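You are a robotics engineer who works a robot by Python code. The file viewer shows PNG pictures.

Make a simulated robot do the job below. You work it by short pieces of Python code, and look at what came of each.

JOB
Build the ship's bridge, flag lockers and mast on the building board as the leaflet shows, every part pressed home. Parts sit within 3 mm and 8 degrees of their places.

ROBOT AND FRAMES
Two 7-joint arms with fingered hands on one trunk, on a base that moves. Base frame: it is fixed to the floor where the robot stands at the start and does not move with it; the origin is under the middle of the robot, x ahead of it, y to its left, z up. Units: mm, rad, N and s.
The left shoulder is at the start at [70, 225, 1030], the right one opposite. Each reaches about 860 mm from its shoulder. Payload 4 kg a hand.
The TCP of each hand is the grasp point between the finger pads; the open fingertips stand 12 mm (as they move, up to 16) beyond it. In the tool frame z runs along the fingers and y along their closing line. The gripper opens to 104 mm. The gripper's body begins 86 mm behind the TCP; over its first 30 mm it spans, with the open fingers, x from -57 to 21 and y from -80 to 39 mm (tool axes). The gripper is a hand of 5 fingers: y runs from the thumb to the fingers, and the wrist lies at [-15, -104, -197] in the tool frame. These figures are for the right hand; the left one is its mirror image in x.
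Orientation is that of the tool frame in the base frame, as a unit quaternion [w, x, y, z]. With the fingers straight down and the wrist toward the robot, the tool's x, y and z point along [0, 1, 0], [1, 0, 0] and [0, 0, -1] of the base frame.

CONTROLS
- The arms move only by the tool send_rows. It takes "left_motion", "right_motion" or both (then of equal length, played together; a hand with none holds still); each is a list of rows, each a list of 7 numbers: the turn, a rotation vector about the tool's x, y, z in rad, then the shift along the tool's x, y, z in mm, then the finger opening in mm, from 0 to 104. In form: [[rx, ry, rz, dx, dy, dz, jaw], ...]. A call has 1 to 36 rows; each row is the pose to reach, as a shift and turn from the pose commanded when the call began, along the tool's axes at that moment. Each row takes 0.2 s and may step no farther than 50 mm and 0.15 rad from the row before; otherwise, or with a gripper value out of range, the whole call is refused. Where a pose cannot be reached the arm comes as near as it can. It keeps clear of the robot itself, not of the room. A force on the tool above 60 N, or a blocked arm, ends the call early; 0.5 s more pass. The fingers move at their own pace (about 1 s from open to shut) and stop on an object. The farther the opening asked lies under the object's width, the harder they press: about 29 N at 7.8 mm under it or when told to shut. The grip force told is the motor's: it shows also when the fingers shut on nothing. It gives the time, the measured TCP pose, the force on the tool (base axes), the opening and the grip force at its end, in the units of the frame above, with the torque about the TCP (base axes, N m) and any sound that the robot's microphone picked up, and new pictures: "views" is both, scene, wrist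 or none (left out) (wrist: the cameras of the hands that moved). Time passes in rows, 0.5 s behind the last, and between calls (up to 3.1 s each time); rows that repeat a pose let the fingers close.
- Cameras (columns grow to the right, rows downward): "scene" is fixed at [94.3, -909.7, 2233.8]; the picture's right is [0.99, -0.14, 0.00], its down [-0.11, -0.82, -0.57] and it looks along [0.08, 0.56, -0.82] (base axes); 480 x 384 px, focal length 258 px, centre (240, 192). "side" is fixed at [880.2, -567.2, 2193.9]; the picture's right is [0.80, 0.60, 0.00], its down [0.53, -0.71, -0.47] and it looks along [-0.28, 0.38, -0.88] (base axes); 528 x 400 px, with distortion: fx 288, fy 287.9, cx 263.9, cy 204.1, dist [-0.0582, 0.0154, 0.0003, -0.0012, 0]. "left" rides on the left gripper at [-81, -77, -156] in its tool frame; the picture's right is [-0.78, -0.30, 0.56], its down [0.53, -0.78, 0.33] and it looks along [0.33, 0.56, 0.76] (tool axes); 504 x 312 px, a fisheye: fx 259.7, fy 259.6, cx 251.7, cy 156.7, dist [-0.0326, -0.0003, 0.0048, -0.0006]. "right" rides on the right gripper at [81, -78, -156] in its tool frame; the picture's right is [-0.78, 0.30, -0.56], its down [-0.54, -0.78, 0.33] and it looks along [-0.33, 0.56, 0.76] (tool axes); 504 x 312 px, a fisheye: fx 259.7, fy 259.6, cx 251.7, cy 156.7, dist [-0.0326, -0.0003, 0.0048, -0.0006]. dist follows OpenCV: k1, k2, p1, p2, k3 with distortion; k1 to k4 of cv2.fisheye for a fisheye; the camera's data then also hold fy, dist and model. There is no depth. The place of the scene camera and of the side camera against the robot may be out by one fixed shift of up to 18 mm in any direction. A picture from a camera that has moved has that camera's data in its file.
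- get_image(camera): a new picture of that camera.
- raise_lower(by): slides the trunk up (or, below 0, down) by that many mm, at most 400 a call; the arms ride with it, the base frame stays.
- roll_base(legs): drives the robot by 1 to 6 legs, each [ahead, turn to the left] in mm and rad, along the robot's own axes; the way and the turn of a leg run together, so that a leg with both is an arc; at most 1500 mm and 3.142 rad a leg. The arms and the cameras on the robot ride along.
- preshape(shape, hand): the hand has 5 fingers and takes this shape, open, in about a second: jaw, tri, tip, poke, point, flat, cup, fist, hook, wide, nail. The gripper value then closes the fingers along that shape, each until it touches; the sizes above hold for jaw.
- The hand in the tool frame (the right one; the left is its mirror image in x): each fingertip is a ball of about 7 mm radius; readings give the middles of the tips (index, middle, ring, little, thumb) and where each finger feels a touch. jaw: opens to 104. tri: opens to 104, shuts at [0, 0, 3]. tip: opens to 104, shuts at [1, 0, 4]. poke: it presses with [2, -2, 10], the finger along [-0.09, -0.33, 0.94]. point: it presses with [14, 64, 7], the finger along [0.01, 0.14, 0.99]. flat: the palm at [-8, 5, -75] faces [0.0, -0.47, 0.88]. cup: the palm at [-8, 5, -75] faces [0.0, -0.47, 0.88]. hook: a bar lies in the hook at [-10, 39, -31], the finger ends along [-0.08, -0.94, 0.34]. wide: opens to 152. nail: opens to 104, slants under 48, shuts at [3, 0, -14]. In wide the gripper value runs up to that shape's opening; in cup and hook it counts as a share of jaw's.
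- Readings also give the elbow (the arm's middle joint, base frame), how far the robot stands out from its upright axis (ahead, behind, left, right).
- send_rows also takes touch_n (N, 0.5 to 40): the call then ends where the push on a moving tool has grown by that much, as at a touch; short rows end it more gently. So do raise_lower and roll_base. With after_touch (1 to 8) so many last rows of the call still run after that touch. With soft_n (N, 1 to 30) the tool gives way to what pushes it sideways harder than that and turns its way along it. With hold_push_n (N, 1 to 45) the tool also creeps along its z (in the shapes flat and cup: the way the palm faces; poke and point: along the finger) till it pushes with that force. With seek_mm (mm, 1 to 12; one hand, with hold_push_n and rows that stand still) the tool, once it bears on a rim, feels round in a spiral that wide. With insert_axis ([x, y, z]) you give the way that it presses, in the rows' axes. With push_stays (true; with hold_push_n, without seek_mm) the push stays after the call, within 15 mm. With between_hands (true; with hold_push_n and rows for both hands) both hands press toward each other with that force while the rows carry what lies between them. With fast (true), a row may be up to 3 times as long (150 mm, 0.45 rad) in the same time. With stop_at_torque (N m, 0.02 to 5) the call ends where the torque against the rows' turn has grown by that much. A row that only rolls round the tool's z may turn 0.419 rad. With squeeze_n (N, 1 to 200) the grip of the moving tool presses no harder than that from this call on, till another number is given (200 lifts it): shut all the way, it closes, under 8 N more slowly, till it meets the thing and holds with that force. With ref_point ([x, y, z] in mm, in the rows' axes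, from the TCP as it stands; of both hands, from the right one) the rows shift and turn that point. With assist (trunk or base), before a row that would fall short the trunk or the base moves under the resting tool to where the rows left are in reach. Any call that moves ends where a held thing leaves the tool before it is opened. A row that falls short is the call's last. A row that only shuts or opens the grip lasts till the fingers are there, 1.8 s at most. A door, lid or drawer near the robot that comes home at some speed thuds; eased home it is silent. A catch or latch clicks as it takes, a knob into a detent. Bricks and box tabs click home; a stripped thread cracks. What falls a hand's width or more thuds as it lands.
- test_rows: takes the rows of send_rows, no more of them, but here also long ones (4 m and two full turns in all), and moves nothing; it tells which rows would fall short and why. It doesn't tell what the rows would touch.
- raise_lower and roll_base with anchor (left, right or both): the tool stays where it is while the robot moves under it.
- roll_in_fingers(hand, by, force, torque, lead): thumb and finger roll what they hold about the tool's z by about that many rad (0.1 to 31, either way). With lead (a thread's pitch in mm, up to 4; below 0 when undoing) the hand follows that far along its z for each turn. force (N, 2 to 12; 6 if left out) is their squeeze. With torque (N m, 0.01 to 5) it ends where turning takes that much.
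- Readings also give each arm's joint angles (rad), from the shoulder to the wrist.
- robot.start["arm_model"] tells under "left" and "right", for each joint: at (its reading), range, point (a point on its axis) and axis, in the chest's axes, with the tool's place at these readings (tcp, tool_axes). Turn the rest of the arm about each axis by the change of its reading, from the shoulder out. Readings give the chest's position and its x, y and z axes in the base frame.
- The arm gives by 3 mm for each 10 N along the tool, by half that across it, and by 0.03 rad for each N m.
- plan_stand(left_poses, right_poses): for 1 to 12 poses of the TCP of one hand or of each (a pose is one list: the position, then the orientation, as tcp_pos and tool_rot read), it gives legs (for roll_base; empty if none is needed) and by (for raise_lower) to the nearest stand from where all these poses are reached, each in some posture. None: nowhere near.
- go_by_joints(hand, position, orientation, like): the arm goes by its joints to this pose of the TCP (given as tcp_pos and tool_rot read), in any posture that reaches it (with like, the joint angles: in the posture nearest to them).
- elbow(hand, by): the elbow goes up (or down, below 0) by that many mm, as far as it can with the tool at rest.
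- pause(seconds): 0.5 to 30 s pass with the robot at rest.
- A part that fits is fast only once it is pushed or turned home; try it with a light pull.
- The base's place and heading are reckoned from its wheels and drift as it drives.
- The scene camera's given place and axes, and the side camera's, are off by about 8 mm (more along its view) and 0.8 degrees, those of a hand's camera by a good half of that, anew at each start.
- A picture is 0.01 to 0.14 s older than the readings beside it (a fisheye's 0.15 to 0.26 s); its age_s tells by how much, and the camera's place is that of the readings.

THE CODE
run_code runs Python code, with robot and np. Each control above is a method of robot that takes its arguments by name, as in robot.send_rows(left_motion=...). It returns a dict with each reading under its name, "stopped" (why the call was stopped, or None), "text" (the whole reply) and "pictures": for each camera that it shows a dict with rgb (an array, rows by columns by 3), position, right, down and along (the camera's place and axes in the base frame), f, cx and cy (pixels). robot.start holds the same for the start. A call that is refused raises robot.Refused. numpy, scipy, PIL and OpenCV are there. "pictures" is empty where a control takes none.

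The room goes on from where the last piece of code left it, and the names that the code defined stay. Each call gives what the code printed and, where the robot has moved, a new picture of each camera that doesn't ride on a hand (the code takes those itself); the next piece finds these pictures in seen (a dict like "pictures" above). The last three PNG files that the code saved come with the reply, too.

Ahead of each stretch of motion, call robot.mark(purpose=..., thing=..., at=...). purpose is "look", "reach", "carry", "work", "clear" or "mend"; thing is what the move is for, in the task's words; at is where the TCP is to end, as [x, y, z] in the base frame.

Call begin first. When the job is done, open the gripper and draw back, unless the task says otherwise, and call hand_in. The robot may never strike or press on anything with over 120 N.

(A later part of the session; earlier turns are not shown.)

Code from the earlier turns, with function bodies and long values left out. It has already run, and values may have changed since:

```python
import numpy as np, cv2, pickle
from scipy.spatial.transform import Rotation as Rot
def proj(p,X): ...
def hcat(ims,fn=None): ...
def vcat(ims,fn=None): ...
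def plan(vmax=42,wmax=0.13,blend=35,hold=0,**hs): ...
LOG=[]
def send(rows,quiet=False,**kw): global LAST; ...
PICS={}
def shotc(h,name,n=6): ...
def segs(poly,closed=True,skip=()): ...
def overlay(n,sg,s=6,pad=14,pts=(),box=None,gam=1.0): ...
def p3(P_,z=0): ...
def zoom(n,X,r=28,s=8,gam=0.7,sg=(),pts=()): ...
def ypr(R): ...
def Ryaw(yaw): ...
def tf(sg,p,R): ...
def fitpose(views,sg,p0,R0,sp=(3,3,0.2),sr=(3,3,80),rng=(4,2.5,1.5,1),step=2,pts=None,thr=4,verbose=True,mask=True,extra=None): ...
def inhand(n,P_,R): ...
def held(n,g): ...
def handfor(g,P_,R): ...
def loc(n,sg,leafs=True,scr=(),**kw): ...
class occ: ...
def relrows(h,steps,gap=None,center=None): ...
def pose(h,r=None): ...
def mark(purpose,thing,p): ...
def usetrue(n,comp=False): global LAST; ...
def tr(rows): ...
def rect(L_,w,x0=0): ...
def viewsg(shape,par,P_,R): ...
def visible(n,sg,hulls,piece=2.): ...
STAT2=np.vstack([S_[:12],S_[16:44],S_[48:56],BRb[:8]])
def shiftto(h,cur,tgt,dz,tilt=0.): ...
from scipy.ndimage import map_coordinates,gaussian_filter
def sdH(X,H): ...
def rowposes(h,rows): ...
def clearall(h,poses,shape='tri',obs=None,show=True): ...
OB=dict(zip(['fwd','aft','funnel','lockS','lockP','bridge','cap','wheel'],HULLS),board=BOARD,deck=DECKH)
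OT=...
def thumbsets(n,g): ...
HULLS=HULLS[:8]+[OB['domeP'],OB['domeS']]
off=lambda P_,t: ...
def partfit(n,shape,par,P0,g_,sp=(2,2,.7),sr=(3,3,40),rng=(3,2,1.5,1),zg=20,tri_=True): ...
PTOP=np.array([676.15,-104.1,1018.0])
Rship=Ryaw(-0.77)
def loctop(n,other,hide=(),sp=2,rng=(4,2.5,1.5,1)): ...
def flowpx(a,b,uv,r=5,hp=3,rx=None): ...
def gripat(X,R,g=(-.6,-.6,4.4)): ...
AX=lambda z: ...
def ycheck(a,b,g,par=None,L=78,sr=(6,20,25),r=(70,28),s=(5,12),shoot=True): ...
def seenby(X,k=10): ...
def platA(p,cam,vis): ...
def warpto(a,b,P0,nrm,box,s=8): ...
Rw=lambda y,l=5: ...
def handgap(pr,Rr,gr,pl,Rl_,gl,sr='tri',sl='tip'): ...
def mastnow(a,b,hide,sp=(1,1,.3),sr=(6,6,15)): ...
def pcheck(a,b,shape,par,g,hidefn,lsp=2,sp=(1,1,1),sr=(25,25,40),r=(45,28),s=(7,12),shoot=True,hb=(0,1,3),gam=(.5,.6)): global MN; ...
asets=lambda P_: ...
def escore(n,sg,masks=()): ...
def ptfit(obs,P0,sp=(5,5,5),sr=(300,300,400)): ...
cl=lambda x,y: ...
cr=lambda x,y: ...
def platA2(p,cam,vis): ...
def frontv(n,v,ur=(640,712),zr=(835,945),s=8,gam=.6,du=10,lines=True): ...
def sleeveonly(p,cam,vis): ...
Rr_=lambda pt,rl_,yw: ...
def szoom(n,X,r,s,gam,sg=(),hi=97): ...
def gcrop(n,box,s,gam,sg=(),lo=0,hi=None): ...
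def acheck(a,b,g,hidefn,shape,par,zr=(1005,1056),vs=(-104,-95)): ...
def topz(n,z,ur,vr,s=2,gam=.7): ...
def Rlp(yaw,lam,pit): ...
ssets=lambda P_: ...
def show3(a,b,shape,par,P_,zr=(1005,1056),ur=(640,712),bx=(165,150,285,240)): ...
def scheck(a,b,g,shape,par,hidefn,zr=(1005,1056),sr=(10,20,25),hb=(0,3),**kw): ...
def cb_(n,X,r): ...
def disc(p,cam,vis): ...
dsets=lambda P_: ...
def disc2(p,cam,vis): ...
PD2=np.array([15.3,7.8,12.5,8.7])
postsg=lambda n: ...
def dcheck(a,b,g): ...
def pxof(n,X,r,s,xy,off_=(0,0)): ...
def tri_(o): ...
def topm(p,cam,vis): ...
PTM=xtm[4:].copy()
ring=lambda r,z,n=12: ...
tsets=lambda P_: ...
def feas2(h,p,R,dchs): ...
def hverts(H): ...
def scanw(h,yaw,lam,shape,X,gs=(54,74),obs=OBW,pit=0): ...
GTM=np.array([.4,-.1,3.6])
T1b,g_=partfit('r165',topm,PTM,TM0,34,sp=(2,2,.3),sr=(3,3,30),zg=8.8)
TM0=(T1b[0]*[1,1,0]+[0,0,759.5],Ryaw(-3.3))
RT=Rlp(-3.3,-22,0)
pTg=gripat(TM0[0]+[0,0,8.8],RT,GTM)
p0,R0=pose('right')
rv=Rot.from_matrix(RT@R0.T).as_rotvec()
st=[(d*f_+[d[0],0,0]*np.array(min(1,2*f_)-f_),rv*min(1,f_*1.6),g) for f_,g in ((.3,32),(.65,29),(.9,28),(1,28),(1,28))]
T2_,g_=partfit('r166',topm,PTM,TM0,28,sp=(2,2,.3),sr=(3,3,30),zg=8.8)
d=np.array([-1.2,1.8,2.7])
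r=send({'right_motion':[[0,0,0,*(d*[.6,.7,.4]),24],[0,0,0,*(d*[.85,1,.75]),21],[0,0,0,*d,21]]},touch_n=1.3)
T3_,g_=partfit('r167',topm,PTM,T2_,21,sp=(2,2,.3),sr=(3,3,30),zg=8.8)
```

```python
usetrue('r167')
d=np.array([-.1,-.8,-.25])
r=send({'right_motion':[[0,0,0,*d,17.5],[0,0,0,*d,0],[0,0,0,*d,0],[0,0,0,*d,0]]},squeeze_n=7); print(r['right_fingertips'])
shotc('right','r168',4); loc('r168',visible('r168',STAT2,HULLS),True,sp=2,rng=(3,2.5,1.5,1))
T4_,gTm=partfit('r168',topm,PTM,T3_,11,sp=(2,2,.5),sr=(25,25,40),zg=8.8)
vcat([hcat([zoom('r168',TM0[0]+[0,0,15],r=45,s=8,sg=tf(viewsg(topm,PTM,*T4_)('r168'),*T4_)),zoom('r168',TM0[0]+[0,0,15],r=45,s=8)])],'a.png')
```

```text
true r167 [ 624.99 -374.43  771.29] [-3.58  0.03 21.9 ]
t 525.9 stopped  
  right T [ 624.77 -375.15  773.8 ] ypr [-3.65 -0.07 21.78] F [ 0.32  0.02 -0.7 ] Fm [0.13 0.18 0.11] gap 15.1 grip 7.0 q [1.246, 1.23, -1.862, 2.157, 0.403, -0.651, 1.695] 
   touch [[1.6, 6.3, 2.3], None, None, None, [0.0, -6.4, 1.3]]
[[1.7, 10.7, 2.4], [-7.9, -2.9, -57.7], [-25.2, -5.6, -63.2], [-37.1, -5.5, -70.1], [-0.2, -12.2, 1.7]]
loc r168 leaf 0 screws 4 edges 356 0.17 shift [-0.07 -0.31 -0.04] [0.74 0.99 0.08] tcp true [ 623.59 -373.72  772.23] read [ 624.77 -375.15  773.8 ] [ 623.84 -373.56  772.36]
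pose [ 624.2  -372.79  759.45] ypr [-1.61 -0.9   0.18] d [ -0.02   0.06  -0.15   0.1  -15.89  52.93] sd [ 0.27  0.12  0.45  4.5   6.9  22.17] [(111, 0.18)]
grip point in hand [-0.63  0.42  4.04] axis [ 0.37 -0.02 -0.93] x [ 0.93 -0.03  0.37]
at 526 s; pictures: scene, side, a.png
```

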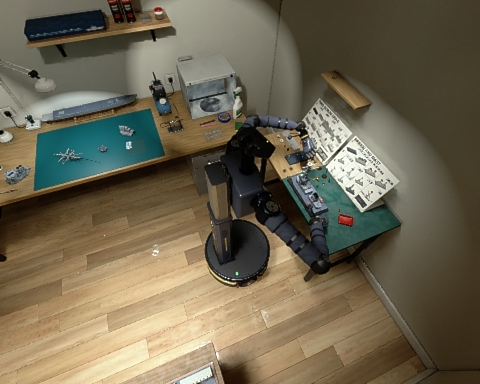

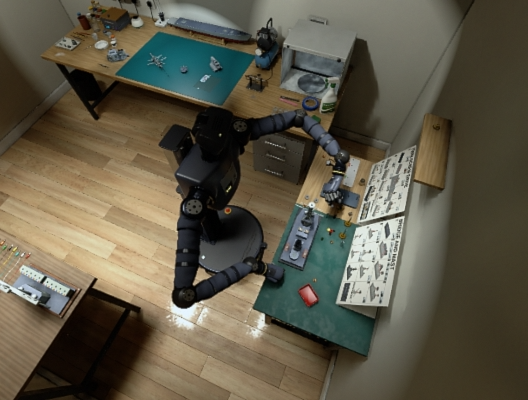

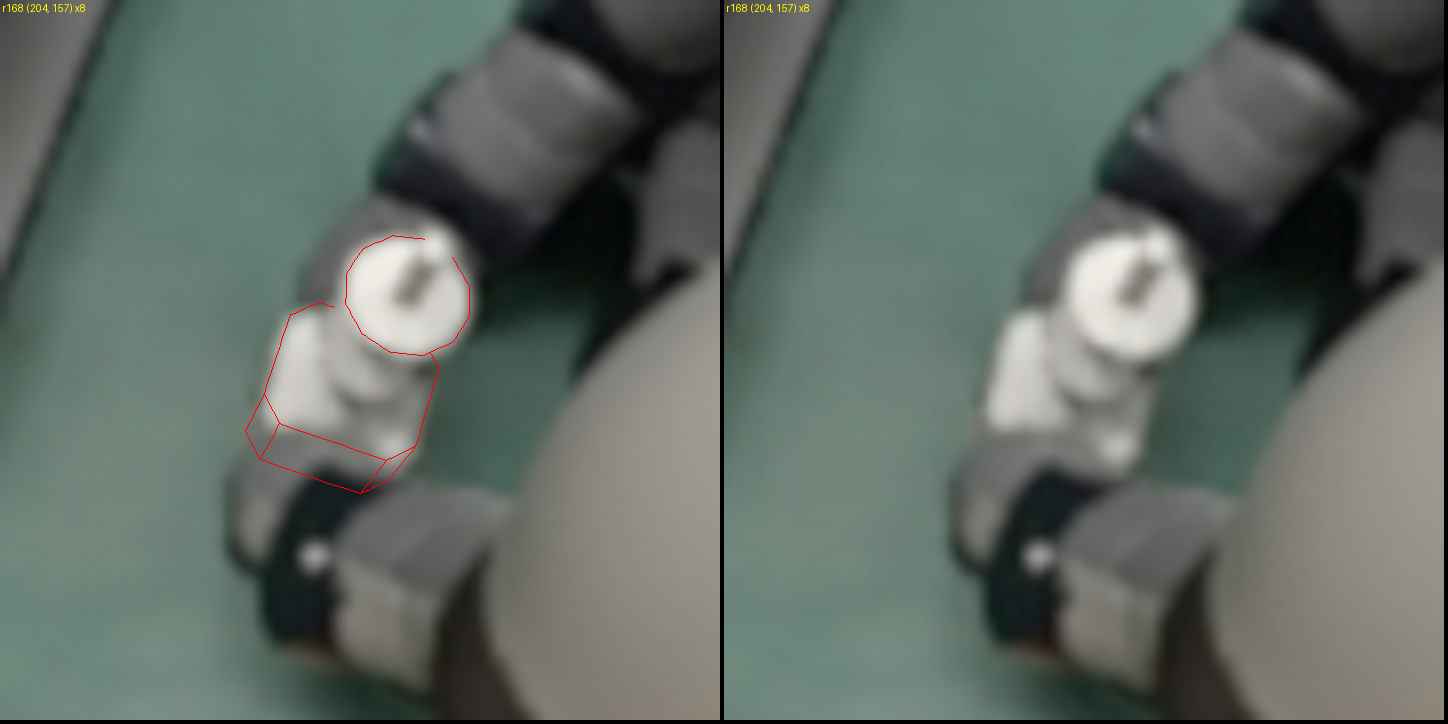

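```python
print(PICS['r168']['tips'],PICS['r168']['gap'])
r=robot.pause(seconds=.5); LOG.append(r['text']); print('\n'.join(l for l in r['text'].split('\n') if l.startswith('right')))
shotc('right','r169',4); loc('r169',visible('r169',STAT2,HULLS),True,sp=2,rng=(3,2.5,1.5,1))
T5_,gTm=partfit('r169',topm,PTM,T4_,11,sp=(2,2,.5),sr=(25,25,40),zg=8.8)
vcat([hcat([zoom(n,TM0[0]+[0,0,15],r=32,s=9,gam=.6) for n in('r167','r168','r169')])],'a.png')
```

```text
[[  1.7  10.7   2.4]
 [ -7.9  -2.9 -57.7]
 [-25.2  -5.6 -63.2]
 [-37.1  -5.5 -70.1]
 [ -0.2 -12.2   1.7]] 15.1
right_tcp_pos: [700.6, -198.4, 773.8]
right_tool_rot: [-0.146, 0.621, 0.761, 0.12]
right_contact_force: [0.0, -0.7, 0.5]
right_mean force: [-0.07, 0.07, 0.01]
right_moment: [0.02, 0.01, 0.06]
right_finger_gap: 15.1
right_grip_force: 7.5
right_shape: tip
right_fingertips: [[1.7, 10.7, 2.4], [-8.2, -2.9, -59.0], [-24.4, -5.3, -65.1], [-36.8, -5.0, -69.9], [-0.2, -12.2, 1.7]]
right_touch: [[0.8, 6.1, 3.0], -, -, -, [-0.4, -7.2, 1.6]]
right_joint angles: [1.246, 1.23, -1.862, 2.157, 0.403, -0.651, 1.695]
right_elbow: [523.4, -572.8, 1085.2]
loc r169 leaf 0 screws 4 edges 354 0.18 shift [-0.07 -0.29 -0.05] [0.53 0.9  0.08] tcp true [ 623.61 -373.73  772.23] read [ 624.77 -375.15  773.8 ] [ 623.85 -373.54  772.36]
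pose [ 622.89 -372.54  759.6 ] ypr [-0.64  1.12  0.53] d [-1.31  0.25  0.15  6.81 34.99 16.87] sd [ 0.22  0.11  0.45  4.27  5.33 22.71] [(115, 0.18)]
grip point in hand [-0.45 -0.61  3.95] axis [ 0.37  0.02 -0.93] x [ 0.93 -0.05  0.36]
at 526 s; pictures: scene, side, a.png
```

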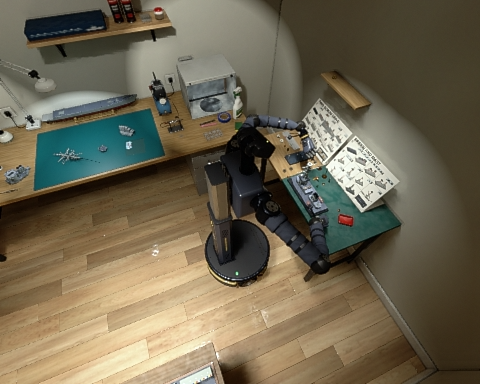

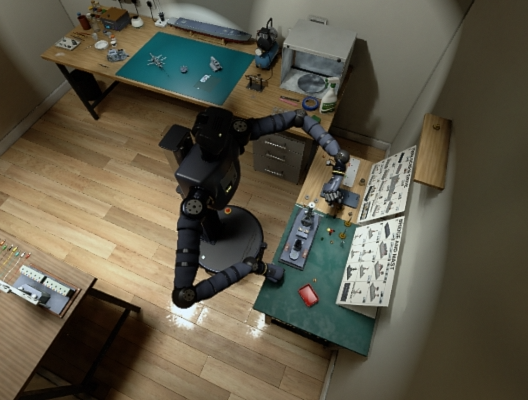

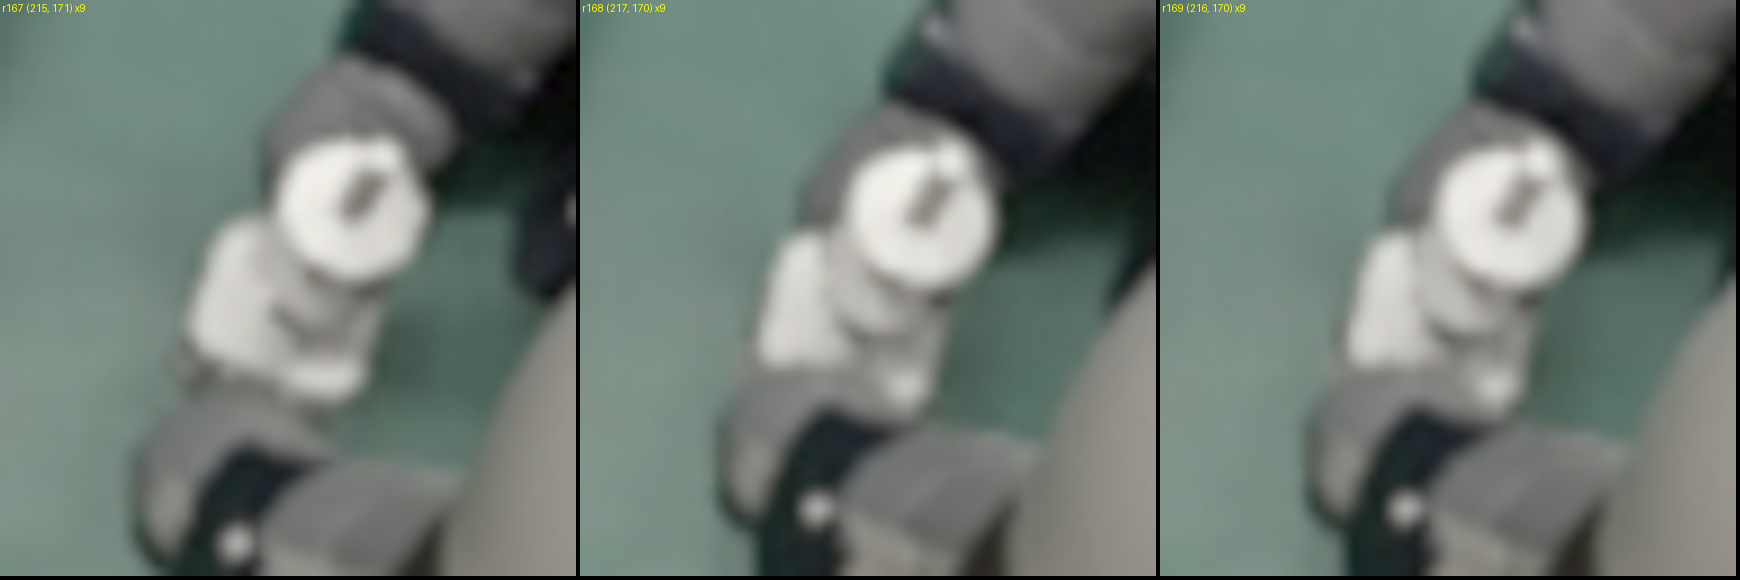

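```python
usetrue('r169')
mark('carry','topmast',AX(1040))
r=send(relrows('right',[([0,0,z],None) for z in(1,2.5,4,4,4)])); print(r['right_fingertips'])
shotc('right','r170',4); loc('r170',visible('r170',STAT2,HULLS),True,sp=2,rng=(3,2.5,1.5,1))
uvb=proj(PICS['r169'],T4_[0]+[-2,5,11.5]); uvd=proj(PICS['r169'],T4_[0]+[0,0,34.2])
print(flowpx('r169','r170',uvb,r=4),flowpx('r169','r170',uvd,r=6))
vcat([hcat([gcrop(n,(216,170,280,234),9,.6) for n in('r169','r170')])],'a.png')
```

```text
true r169 [ 623.61 -373.73  772.23] [-3.57  0.02 21.94]
t 527.5 stopped  
  right T [ 622.92 -374.34  777.  ] ypr [-3.65 -0.07 21.78] F [ 0.38 -0.52 -0.1 ] Fm [0.04 0.14 0.14] gap 15.1 grip 6.7 q [1.257, 1.236, -1.861, 2.166, 0.421, -0.656, 1.682] 
   touch [[1.2, 6.1, 3.3], None, None, None, [0.0, -6.7, 1.9]]
[[1.7, 10.7, 2.4], [-8.2, -2.9, -59.0], [-24.4, -5.3, -65.1], [-36.8, -5.0, -69.9], [-0.2, -12.2, 1.7]]
loc r170 leaf 0 screws 4 edges 355 0.17 shift [-0.72  0.7  -1.41] [1.   0.59 0.63] tcp true [ 623.95 -373.67  776.48] read [ 622.92 -374.34  777.  ] [ 624.77 -374.6   777.95]
(array([-0.01, -0.  ]), array([0.04, 0.09])) (array([ 0.01, -0.01]), array([0.03, 0.03]))
at 528 s; pictures: scene, side, a.png
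```

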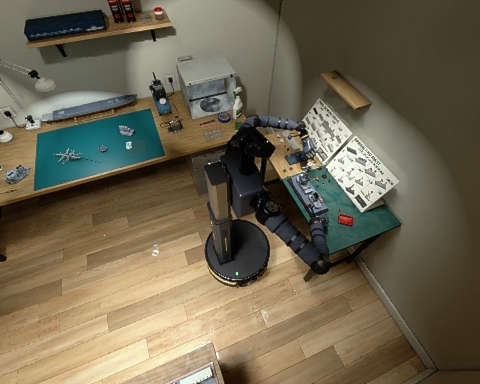

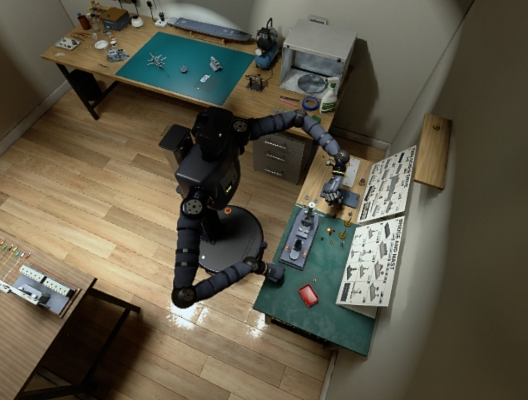

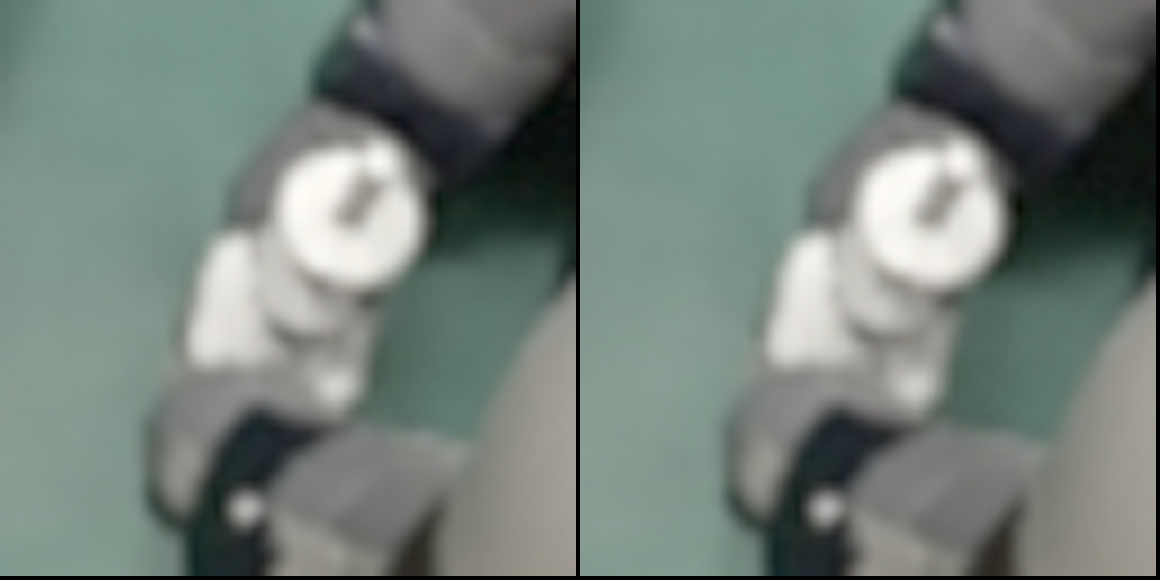

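```python
for n in('r168','r169'):
    T5_,gTm=partfit(n,topm,PTM,(T3_[0],Ryaw(-3.5)),11,sp=(2,2,.3),sr=(5,5,40),zg=8.8)
usetrue('r170')
pH,RH=handfor(gTm,AX(1032),Rship); print(pH,ypr(RH))
p0,R0=pose('right')
rows=plan(vmax=40,wmax=.13,blend=30,hold=2,right=[(p0+[0,-4,70],R0,0),(np.array([640,-330,935.]),R0,0),(np.array([670,-190,1052.]),RH,0),(pH+[0,-22,12],RH,0),(pH,RH,0)])
ok=tr(rows); o=clearall('right',[(a,b,12) for a,b,c in rowposes('right',rows)],'tip',obs=OB|OT)
print([round(float(min(sdH(np.vstack(tsets((a+b@gTm[0],b@gTm[1]))),H).min() for H in OB.values()))) for a,b,c in rowposes('right',rows)])
print(handgap(pH,RH,12,*pose('left'),30,sr='tip'))
vcat([zoom('r169',TM0[0]+[0,0,15],r=32,s=12,sg=tf(viewsg(topm,PTM,*T5_)('r169'),*T5_))],'a.png')
```

```text
pose [ 623.19 -372.64  759.71] ypr [0.07 0.37 0.24] d [-1.03  0.21  0.1   4.46  6.32 62.22] sd [ 0.17  0.09  0.29  3.3   3.79 20.04] [(113, 0.18)]
grip point in hand [-0.45 -0.41  3.83] axis [ 0.37  0.01 -0.93] x [ 0.93 -0.06  0.37]
pose [ 623.24 -372.64  759.69] ypr [-0.87  0.37  0.25] d [-0.98  0.21  0.09  4.62  6.28 45.85] sd [ 0.17  0.09  0.29  3.28  3.78 22.72] [(111, 0.17)]
grip point in hand [-0.45 -0.38  3.85] axis [ 0.37  0.01 -0.93] x [ 0.93 -0.05  0.37]
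true r170 [ 623.95 -373.67  776.48] [-3.58  0.01 21.99]
[ 676.49 -105.22 1044.54] [-3.47 -0.36 21.71]
15 rows; every row is in reach
[ 624. -375.  797.] [ 0.02  0.37 -0.93] 12 (19, 'board', [0, -15, 3])
[ 624. -377.  831.] [ 0.02  0.37 -0.93] 12 (31, 'deck', [0, -15, 3])
[ 628. -367.  867.] [ 0.02  0.37 -0.93] 12 (45, 'aft', [0, 13, 4])
[ 634. -349.  900.] [ 0.02  0.37 -0.93] 12 (73, 'aft', [0, -15, 3])
[ 640. -331.  932.] [ 0.02  0.37 -0.93] 12 (67, 'funnel', [0, 13, 4])
[ 646. -303.  957.] [ 0.02  0.37 -0.93] 12 (76, 'cap', [0, 13, 4])
[ 652. -274.  981.] [ 0.03  0.37 -0.93] 12 (100, 'cap', [0, -15, 3])
[ 658. -246. 1006.] [ 0.03  0.37 -0.93] 12 (113, 'disc', [0, 13, 4])
[ 664. -217. 1030.] [ 0.03  0.37 -0.93] 12 (85, 'disc', [0, 13, 4])
[ 670. -186. 1051.] [ 0.03  0.37 -0.93] 12 (57, 'disc', [0, 13, 4])
[ 674. -149. 1055.] [ 0.03  0.37 -0.93] 12 (30, 'post', [0, -15, 3])
[ 676. -120. 1052.] [ 0.03  0.37 -0.93] 12 (22, 'post', [0, -15, 3])
[ 676. -105. 1045.] [ 0.03  0.37 -0.93] 12 (15, 'post', [0, -15, 3])
[ 676. -105. 1045.] [ 0.03  0.37 -0.93] 12 (15, 'post', [0, -15, 3])
[ 676. -105. 1045.] [ 0.03  0.37 -0.93] 12 (15, 'post', [0, -15, 3])
[21, 33, 50, 72, 66, 75, 99, 115, 86, 56, 32, 22, 14, 14, 14]
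(71, [0.0, 13.0, 4.0], [29.0, 42.0, -82.0])
at 528 s; pictures: scene, side, a.png
```

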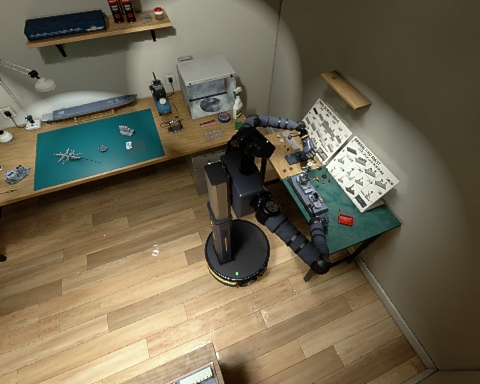

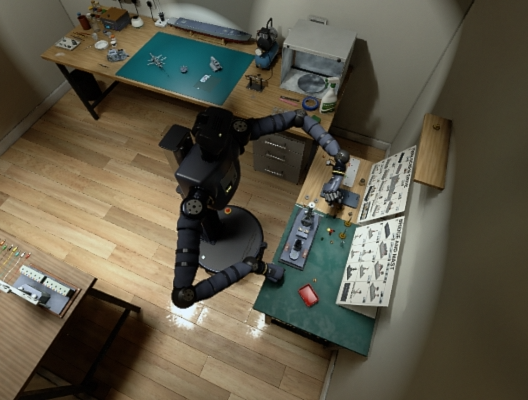

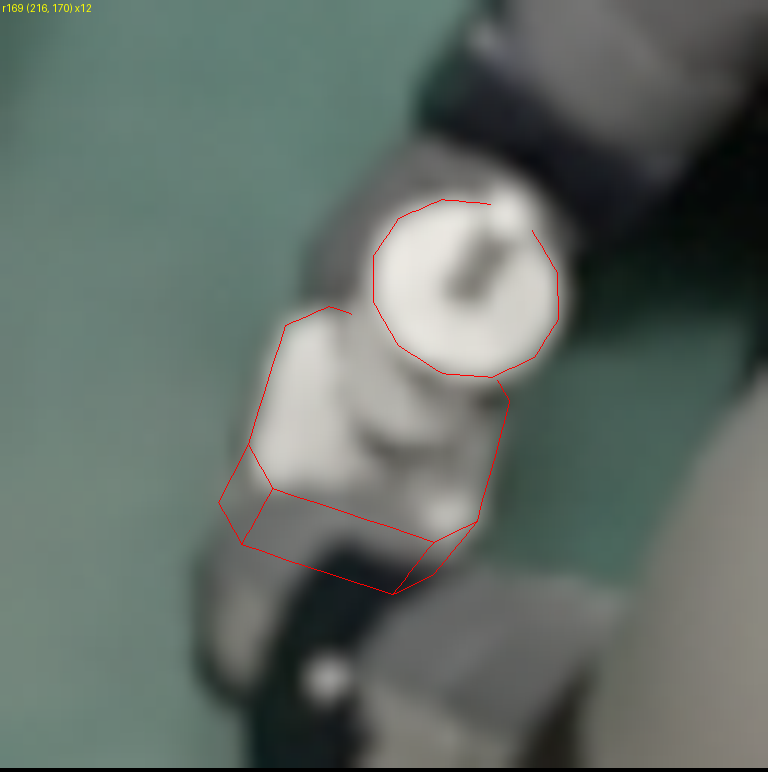

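```python
if ok:
    mark('carry','topmast',pH); r=send(rows)
def tcheck(a,b,g,shoot=True):
    if shoot: shotc('right',a,4); shotc('left',b,4)
    for k in range(2 if shoot else 1):
        loctop(a,b,tsets(held(a,g)),3,(5,3,2,1.5,1) if k==0 else (2,1.5,1)); loctop(b,a,tsets(held(a,g)),2,(3,2,1.5,1))
    H_=held(a,g); print('held',off(H_,(PTOP,Rship)))
    Pl_=fitpose([b],viewsg(topm,PTM,*H_),*H_,sp=(2,.01,1),sr=(3,25,1),rng=(2,1.5,1,1),step=.8,mask=False,thr=3,verbose=False); print('left',off(Pl_,(PTOP,Rship)))
    with occ(a,*thumbsets(a,11)): Pr_=fitpose([a],viewsg(topm,PTM,*Pl_),*Pl_,sp=(.3,2,.01),sr=(15,5,20),rng=(2.5,1.5,1,1),step=.8,mask=False,thr=3,verbose=False)
    print('right',off(Pr_,(PTOP,Rship)))
    dsg=tf(viewsg(disc2,PD2,AX(997.5),Rship)(a),AX(997.5),Rship); ptop=tf(np.array(segs(p3(rect(7.1,5.3),0))),AX(1018.5),Rship)
    sg_=np.vstack([dsg,ptop,tf(viewsg(topm,PTM,*Pr_)(a),*Pr_)]); z_=H_[0][2]
    vcat([hcat([frontv(b,-104,(655,697),(998,z_+48),10,.8,5,1),zoom(b,H_[0]+[0,0,12],r=36,s=9,gam=.7,sg=tf(viewsg(topm,PTM,*Pl_)(b),*Pl_))]),hcat([zoom(a,AX(z_),r=36,s=9,gam=.6,sg=sg_),zoom(a,AX(z_),r=36,s=9,gam=.6)])],'a.png'); return Pl_,Pr_
Pl_,Pr_=tcheck('r171','l141',gTm)
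print(flowpx('r170','r171',uvb,r=3),flowpx('r170','r171',uvd,r=4))
```

```text
t 530.7 stopped  
  right T [ 675.71 -105.68 1046.7 ] ypr [-3.7  -0.38 21.59] F [-0.25 -0.55  1.7 ] Fm [ 0.03  0.65 -0.24] gap 10.5 grip 7.0 q [1.85, 0.405, -1.571, 1.953, 1.157, -1.297, 1.826] 
   touch [[0.6, 7.3, 4.2], None, None, None, [0.1, -5.8, 3.3]]
loc r171 leaf 22 screws 5 edges 189 0.18 shift [0.88 0.87 0.16] [-1.45 -0.05  1.64] tcp true [ 677.14 -106.23 1045.78] read [ 675.71 -105.68 1046.7 ] [ 676.22 -106.97 1045.6 ]
loc l141 leaf 6 screws 7 edges 198 0.18 shift [-0.86  1.46  1.27] [4.2  1.11 1.91] tcp true [780.01 -12.75 940.27] read [780.54 -14.27 940.1 ] [780.6  -14.62 939.81]
loc r171 leaf 22 screws 5 edges 189 0.2 shift [0.87 0.88 0.13] [-1.45 -0.14  1.63] tcp true [ 677.14 -106.23 1045.76] read [ 675.71 -105.68 1046.7 ] [ 676.22 -106.97 1045.6 ]
loc l141 leaf 6 screws 8 edges 202 0.18 shift [-0.86  1.38  1.45] [4.89 1.03 1.92] tcp true [780.01 -12.79 940.34] read [780.54 -14.27 940.1 ] [780.6  -14.62 939.81]
held (array([ 0.7 , -1.13, 15.22]), array([-0.12, -0.01, -0.15]))
left (array([ 0.52, -1.13, 15.94]), array([-0.13, -0.08, -0.15]))
right (array([ 0.2 , -0.26, 15.94]), array([ 0.02, -0.12,  0.14]))
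(array([-0.89,  1.62]), array([0.38, 0.58])) (array([-1.08,  0.15]), array([0.17, 0.19]))
at 531 s; pictures: scene, side, a.png
```

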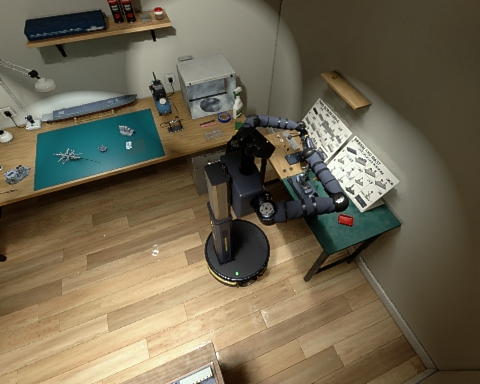

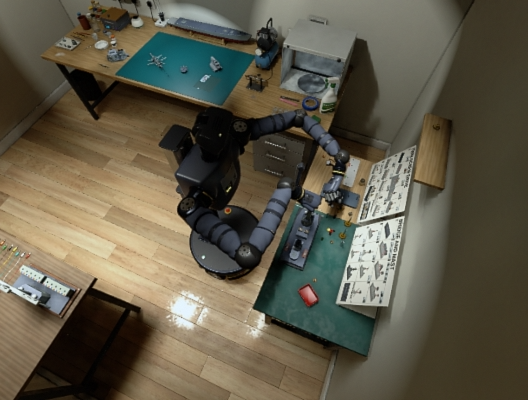

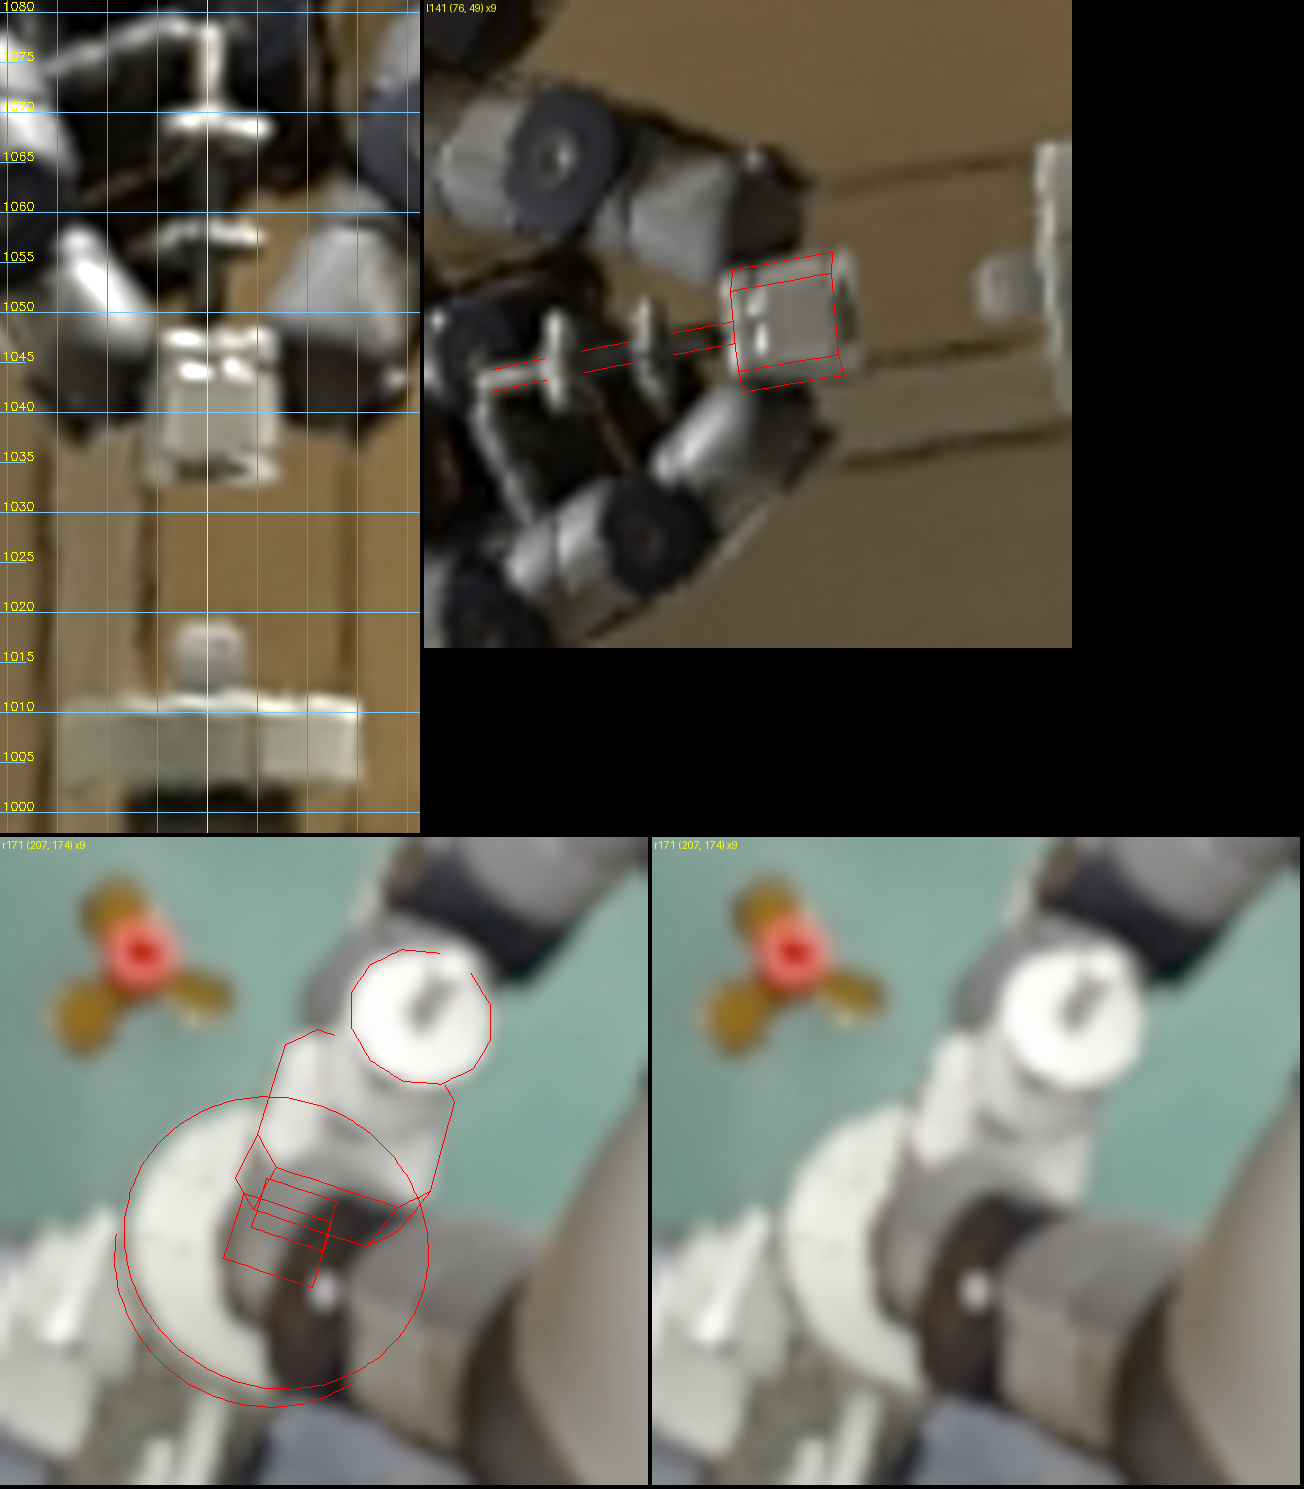

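```python
def discref(a,b,Pr_):
    D0=(AX(997.6),Rship)
    Dl=fitpose([b],viewsg(disc2,PD2,*D0),*D0,sp=(2,.01,2),sr=(1,10,1),rng=(2,1.5,1,1),step=.8,mask=False,thr=3,verbose=False)
    sgd=np.array([s for s in viewsg(disc2,PD2,*D0)(a)[:32] if s[:,0].mean()>3])
    with occ(a,*thumbsets(a,11),*tsets(Pr_)): Dr=fitpose([a],sgd,*Dl,sp=(1,2,.01),sr=(1,1,1),rng=(2,1.5,1,1),step=.8,mask=False,thr=3)
    print('disc left',Dl[0]-D0[0],'right',Dr[0]-D0[0]); return Dl,Dr
Dl,Dr=discref('r171','l141',Pr_)
print('rel u',Pl_[0][0]-Dl[0][0],'rel v',Pr_[0][1]-Dr[0][1],'right rel u',Pr_[0][0]-Dr[0][0],'height over disc top',Pl_[0][2]-Dl[0][2]-12.5)
with occ('r171',*thumbsets('r171',11)): Pq_=fitpose(['r171'],viewsg(topm,PTM,*Pr_),*Pr_,sp=(.5,2,.01),sr=(60,5,60),rng=(1.5,1,1),step=.8,mask=False,thr=3)
print(off(Pq_,(PTOP,Rship)))
vcat([hcat([zoom('r171',AX(1030),r=36,s=12,gam=1.3,sg=np.vstack([tf(viewsg(disc2,PD2,*Dr)('r171'),*Dr),tf(viewsg(topm,PTM,*Pq_)('r171'),*Pq_)])),zoom('r171',AX(1030),r=36,s=12,gam=1.8)])],'a.png')
```

```text
pose [ 675.69 -105.31  997.95] ypr [-0.77  0.17 -0.01] d [-1.15 -1.11 -0.   -0.    0.02  0.  ] sd [0.12 0.09 0.01 1.   1.   1.  ] [(46, 0.11)]
disc left [ 0.65 -0.    0.35] right [-0.51 -1.11  0.35]
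rel u -0.1791583032335211 rel v 0.9446927201393294 right rel u 0.6628950226477173 height over disc top 23.494991175085147
pose [ 676.33 -104.32 1033.94] ypr [-0.22 -0.09  0.09] d [-0.03  0.04 -0.    1.25  0.51  7.09] sd [ 0.11  0.11  0.01  4.42  3.52 23.92] [(126, 0.23)]
(array([ 0.18, -0.22, 15.94]), array([ 0.09, -0.09,  0.55]))
at 531 s; pictures: a.png
```

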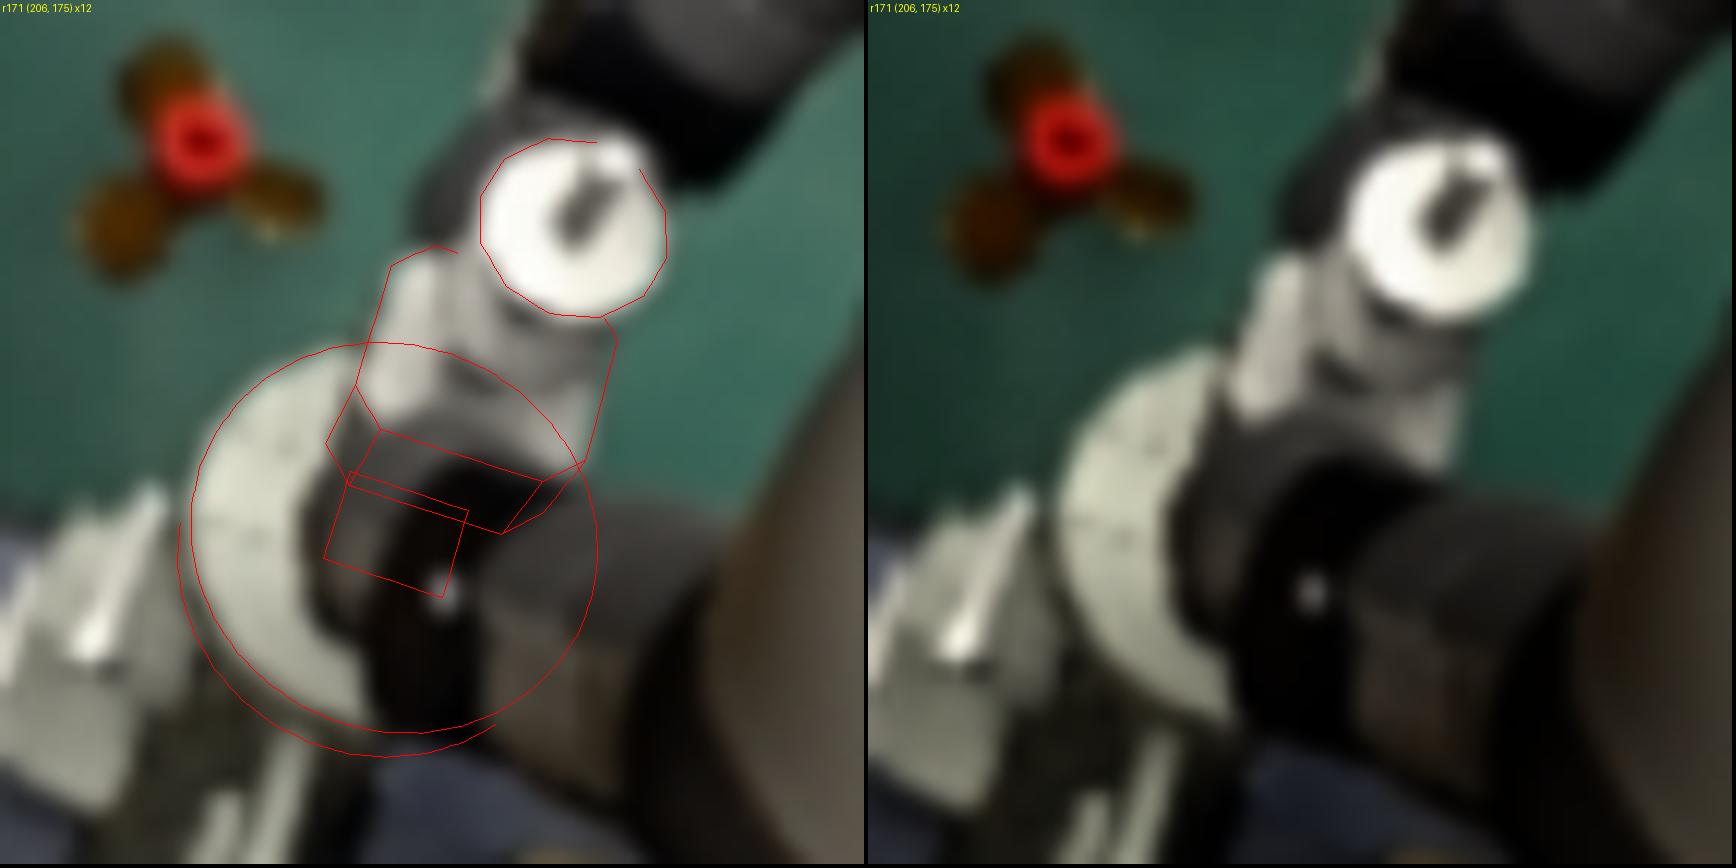

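```python
usetrue('r171'); gTm2=inhand('r171',Pq_[0]*[0,1,1]+[Pl_[0][0],0,0],Rot.from_rotvec(np.radians([.05,-.08,.2])).as_matrix()@Rship)
cur=held('r171',gTm2); tgt=(np.array([Dl[0][0]-.05,Dr[0][1]+.15,1018.]),Rship)
mark('carry','topmast',handfor(gTm2,tgt[0]+[0,0,3],Rship)[0])
r=shiftto('right',cur,tgt,3.0,tilt=1)
Pl_,Pr_=tcheck('r172','l142',gTm2); Dl,Dr=discref('r172','l142',Pr_)
print('rel u',Pl_[0][0]-Dl[0][0],'rel v',Pr_[0][1]-Dr[0][1],'right rel u',Pr_[0][0]-Dr[0][0],'height over disc top',Pl_[0][2]-Dl[0][2]-12.5)
```

```text
true r171 [ 677.14 -106.23 1045.76] [-3.62 -0.37 21.59]
shift [  0.13  -0.83 -12.94] turn [-0.05  0.08 -0.2 ]
t 532.0 stopped  
  right T [ 676.41 -106.9  1032.  ] ypr [-3.54 -0.41 21.59] F [-0.12 -0.07  0.3 ] Fm [-0.24  0.16  0.06] gap 10.5 grip 7.3 q [1.824, 0.408, -1.587, 1.967, 1.121, -1.286, 1.843] 
   touch [[1.2, 7.3, 4.2], None, None, None, [0.5, -5.6, 3.0]]
loc r172 leaf 24 screws 5 edges 193 0.2 shift [-0.38 -0.49 -1.34] [0.4  0.16 1.6 ] tcp true [ 676.26 -106.41 1030.91] read [ 676.41 -106.9  1032.  ] [ 676.64 -106.12 1032.28]
loc l142 leaf 7 screws 8 edges 193 0.2 shift [-0.85  1.25  1.11] [4.   1.28 1.83] tcp true [779.95 -12.84 940.13] read [780.59 -14.07 940.2 ] [780.55 -14.48 939.82]
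loc r172 leaf 24 screws 5 edges 193 0.19 shift [-0.39 -0.41 -1.36] [0.24 0.13 1.55] tcp true [ 676.25 -106.36 1030.9 ] read [ 676.41 -106.9  1032.  ] [ 676.64 -106.12 1032.28]
loc l142 leaf 7 screws 8 edges 196 0.21 shift [-0.85  1.16  1.39] [4.94 1.23 1.84] tcp true [779.95 -12.88 940.25] read [780.59 -14.07 940.2 ] [780.55 -14.48 939.82]
held (array([-0.37, -0.35,  1.08]), array([ 0.1 , -0.11,  0.29]))
left (array([ 0.05, -0.35,  1.58]), array([ 0.1 , -0.42,  0.29]))
right (array([-0.63, -0.07,  1.58]), array([ 0.43, -0.58,  0.45]))
pose [ 675.72 -104.97  997.83] ypr [-0.77  0.34 -0.01] d [-1.12 -0.77 -0.   -0.   -0.03 -0.  ] sd [0.1  0.08 0.01 1.   1.   1.  ] [(56, 0.14)]
disc left [ 0.63 -0.    0.23] right [-0.48 -0.77  0.23]
rel u -0.6326743997565245 rel v 0.7928383915830608 right rel u -0.19362062926802537 height over disc top 9.247268875653731
at 532 s; pictures: scene, side, a.png
```

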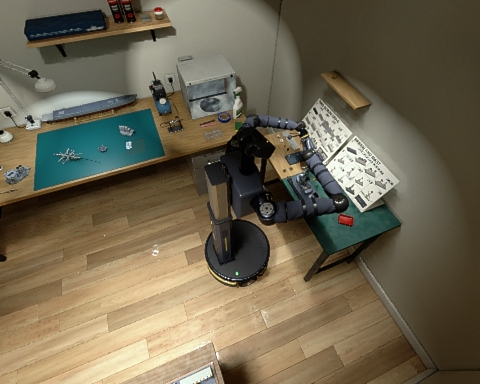

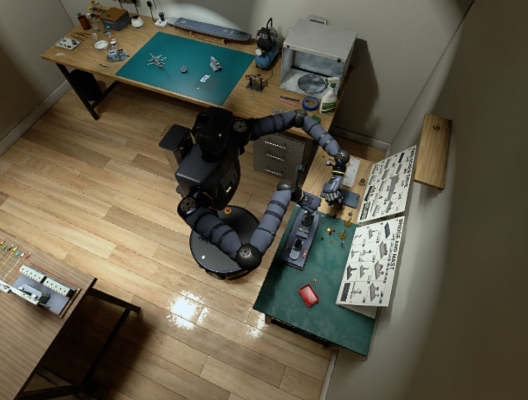

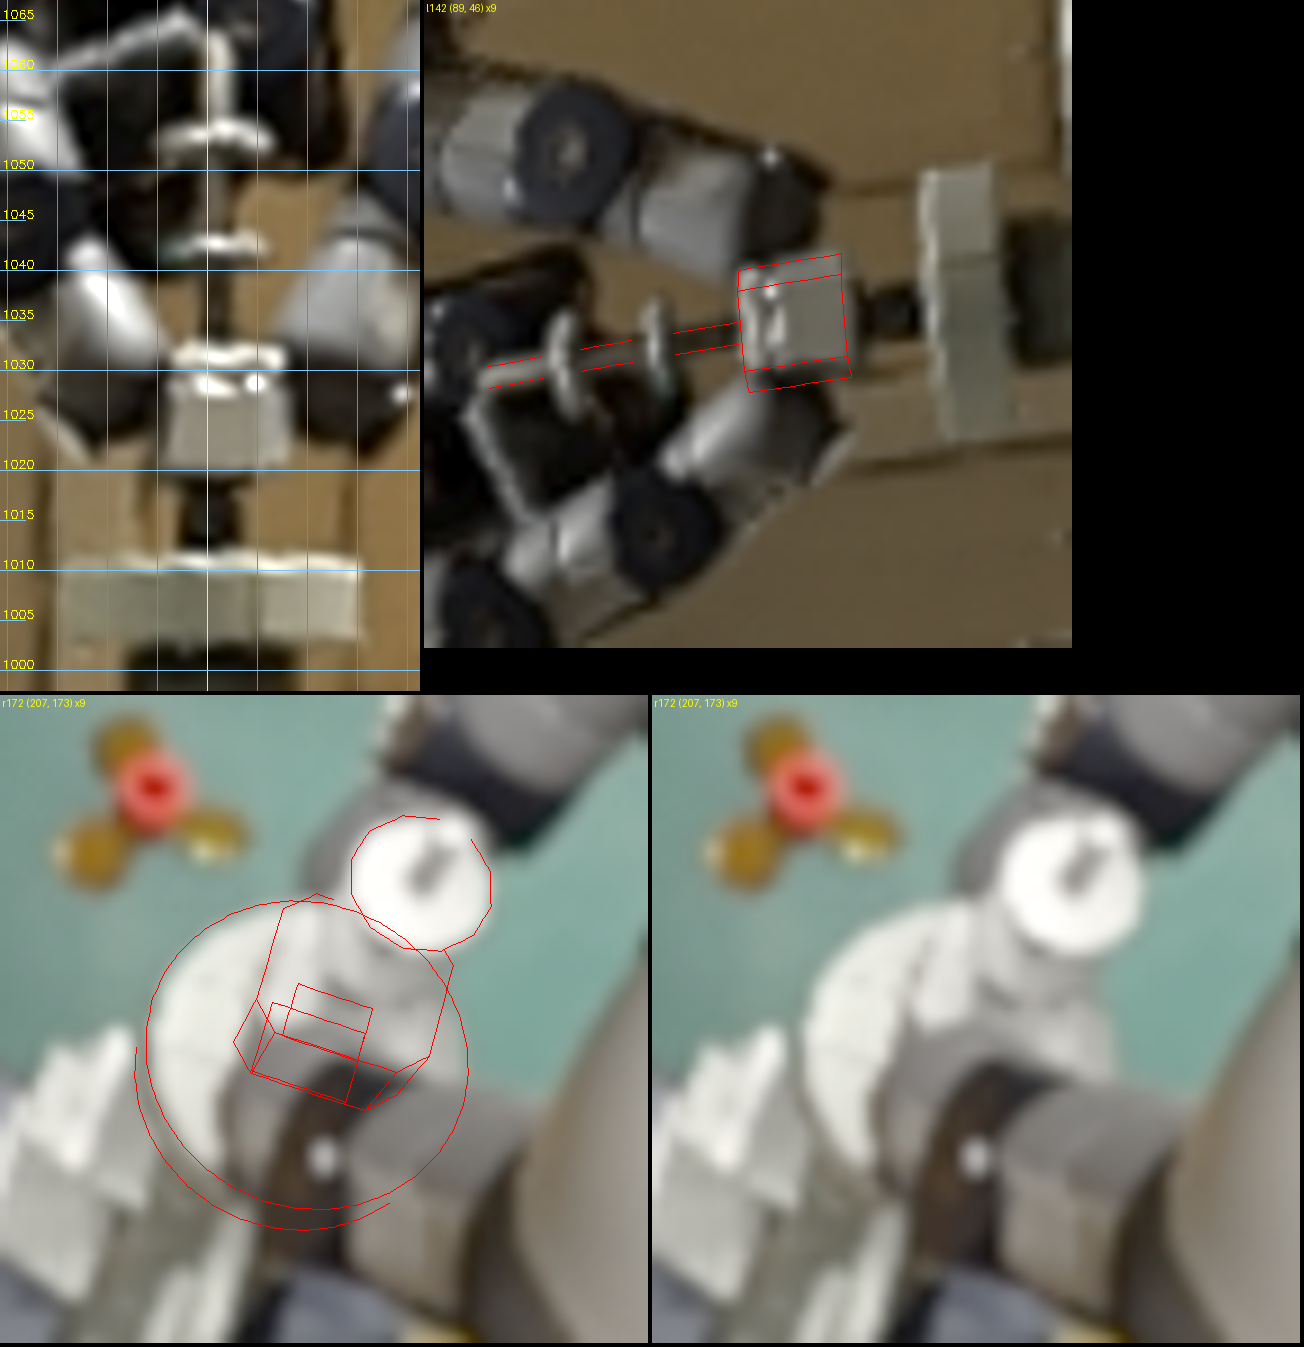

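```python
a='r172'
def prof(n,Xa,Xb,k=121):
    X=np.linspace(Xa,Xb,k); w=proj(PICS[n],X)-.5; return X,np.stack([map_coordinates(np.asarray(PICS[n]['rgb'],float)[...,c],[w[:,1],w[:,0]],order=3) for c in range(3)],1)
for du in(-4,-2,0,2):
    o=[]
    for s in(1,-1):
        X,I_=prof(a,[676.2+du,-104.1+s*11,1010.3],[676.2+du,-104.1+s*19,1010.3]); red=I_[:,0]; g=np.abs(red[8:]-red[:-8]); o.append(X[4+g.argmax(),1]+104.1)
    print(du,np.round(o,2),'centre',np.round(np.mean(o),2),'half',round((o[0]-o[1])/2,2))
zt=Pr_[0][2]+34.2; ct=Pr_[0]+Pr_[1][:,2]*34.2
o=[]
for s in(1,-1):
    X,I_=prof(a,ct+[0,s*3,0],ct+[0,s*8,0]); red=I_[:,0]; g=np.abs(red[12:]-red[:-12]); o.append(X[6+g.argmax(),1]+104.1)
print('top disc',o,np.mean(o))
vcat([hcat([frontv('l142',-104,(658,694),(1000,1036),24,.8,5,0)])],'a.png')
```

```text
-4 [ 14.   -14.33] centre -0.17 half 14.17
-2 [ 14.33 -15.53] centre -0.6 half 14.93
0 [ 14.27 -11.27] centre 1.5 half 12.77
2 [ 14.4  -14.33] centre 0.03 half 14.37
top disc [np.float64(5.251755760066331), np.float64(-5.581577573266998)] -0.16491090660033336
at 532 s; pictures: a.png
```

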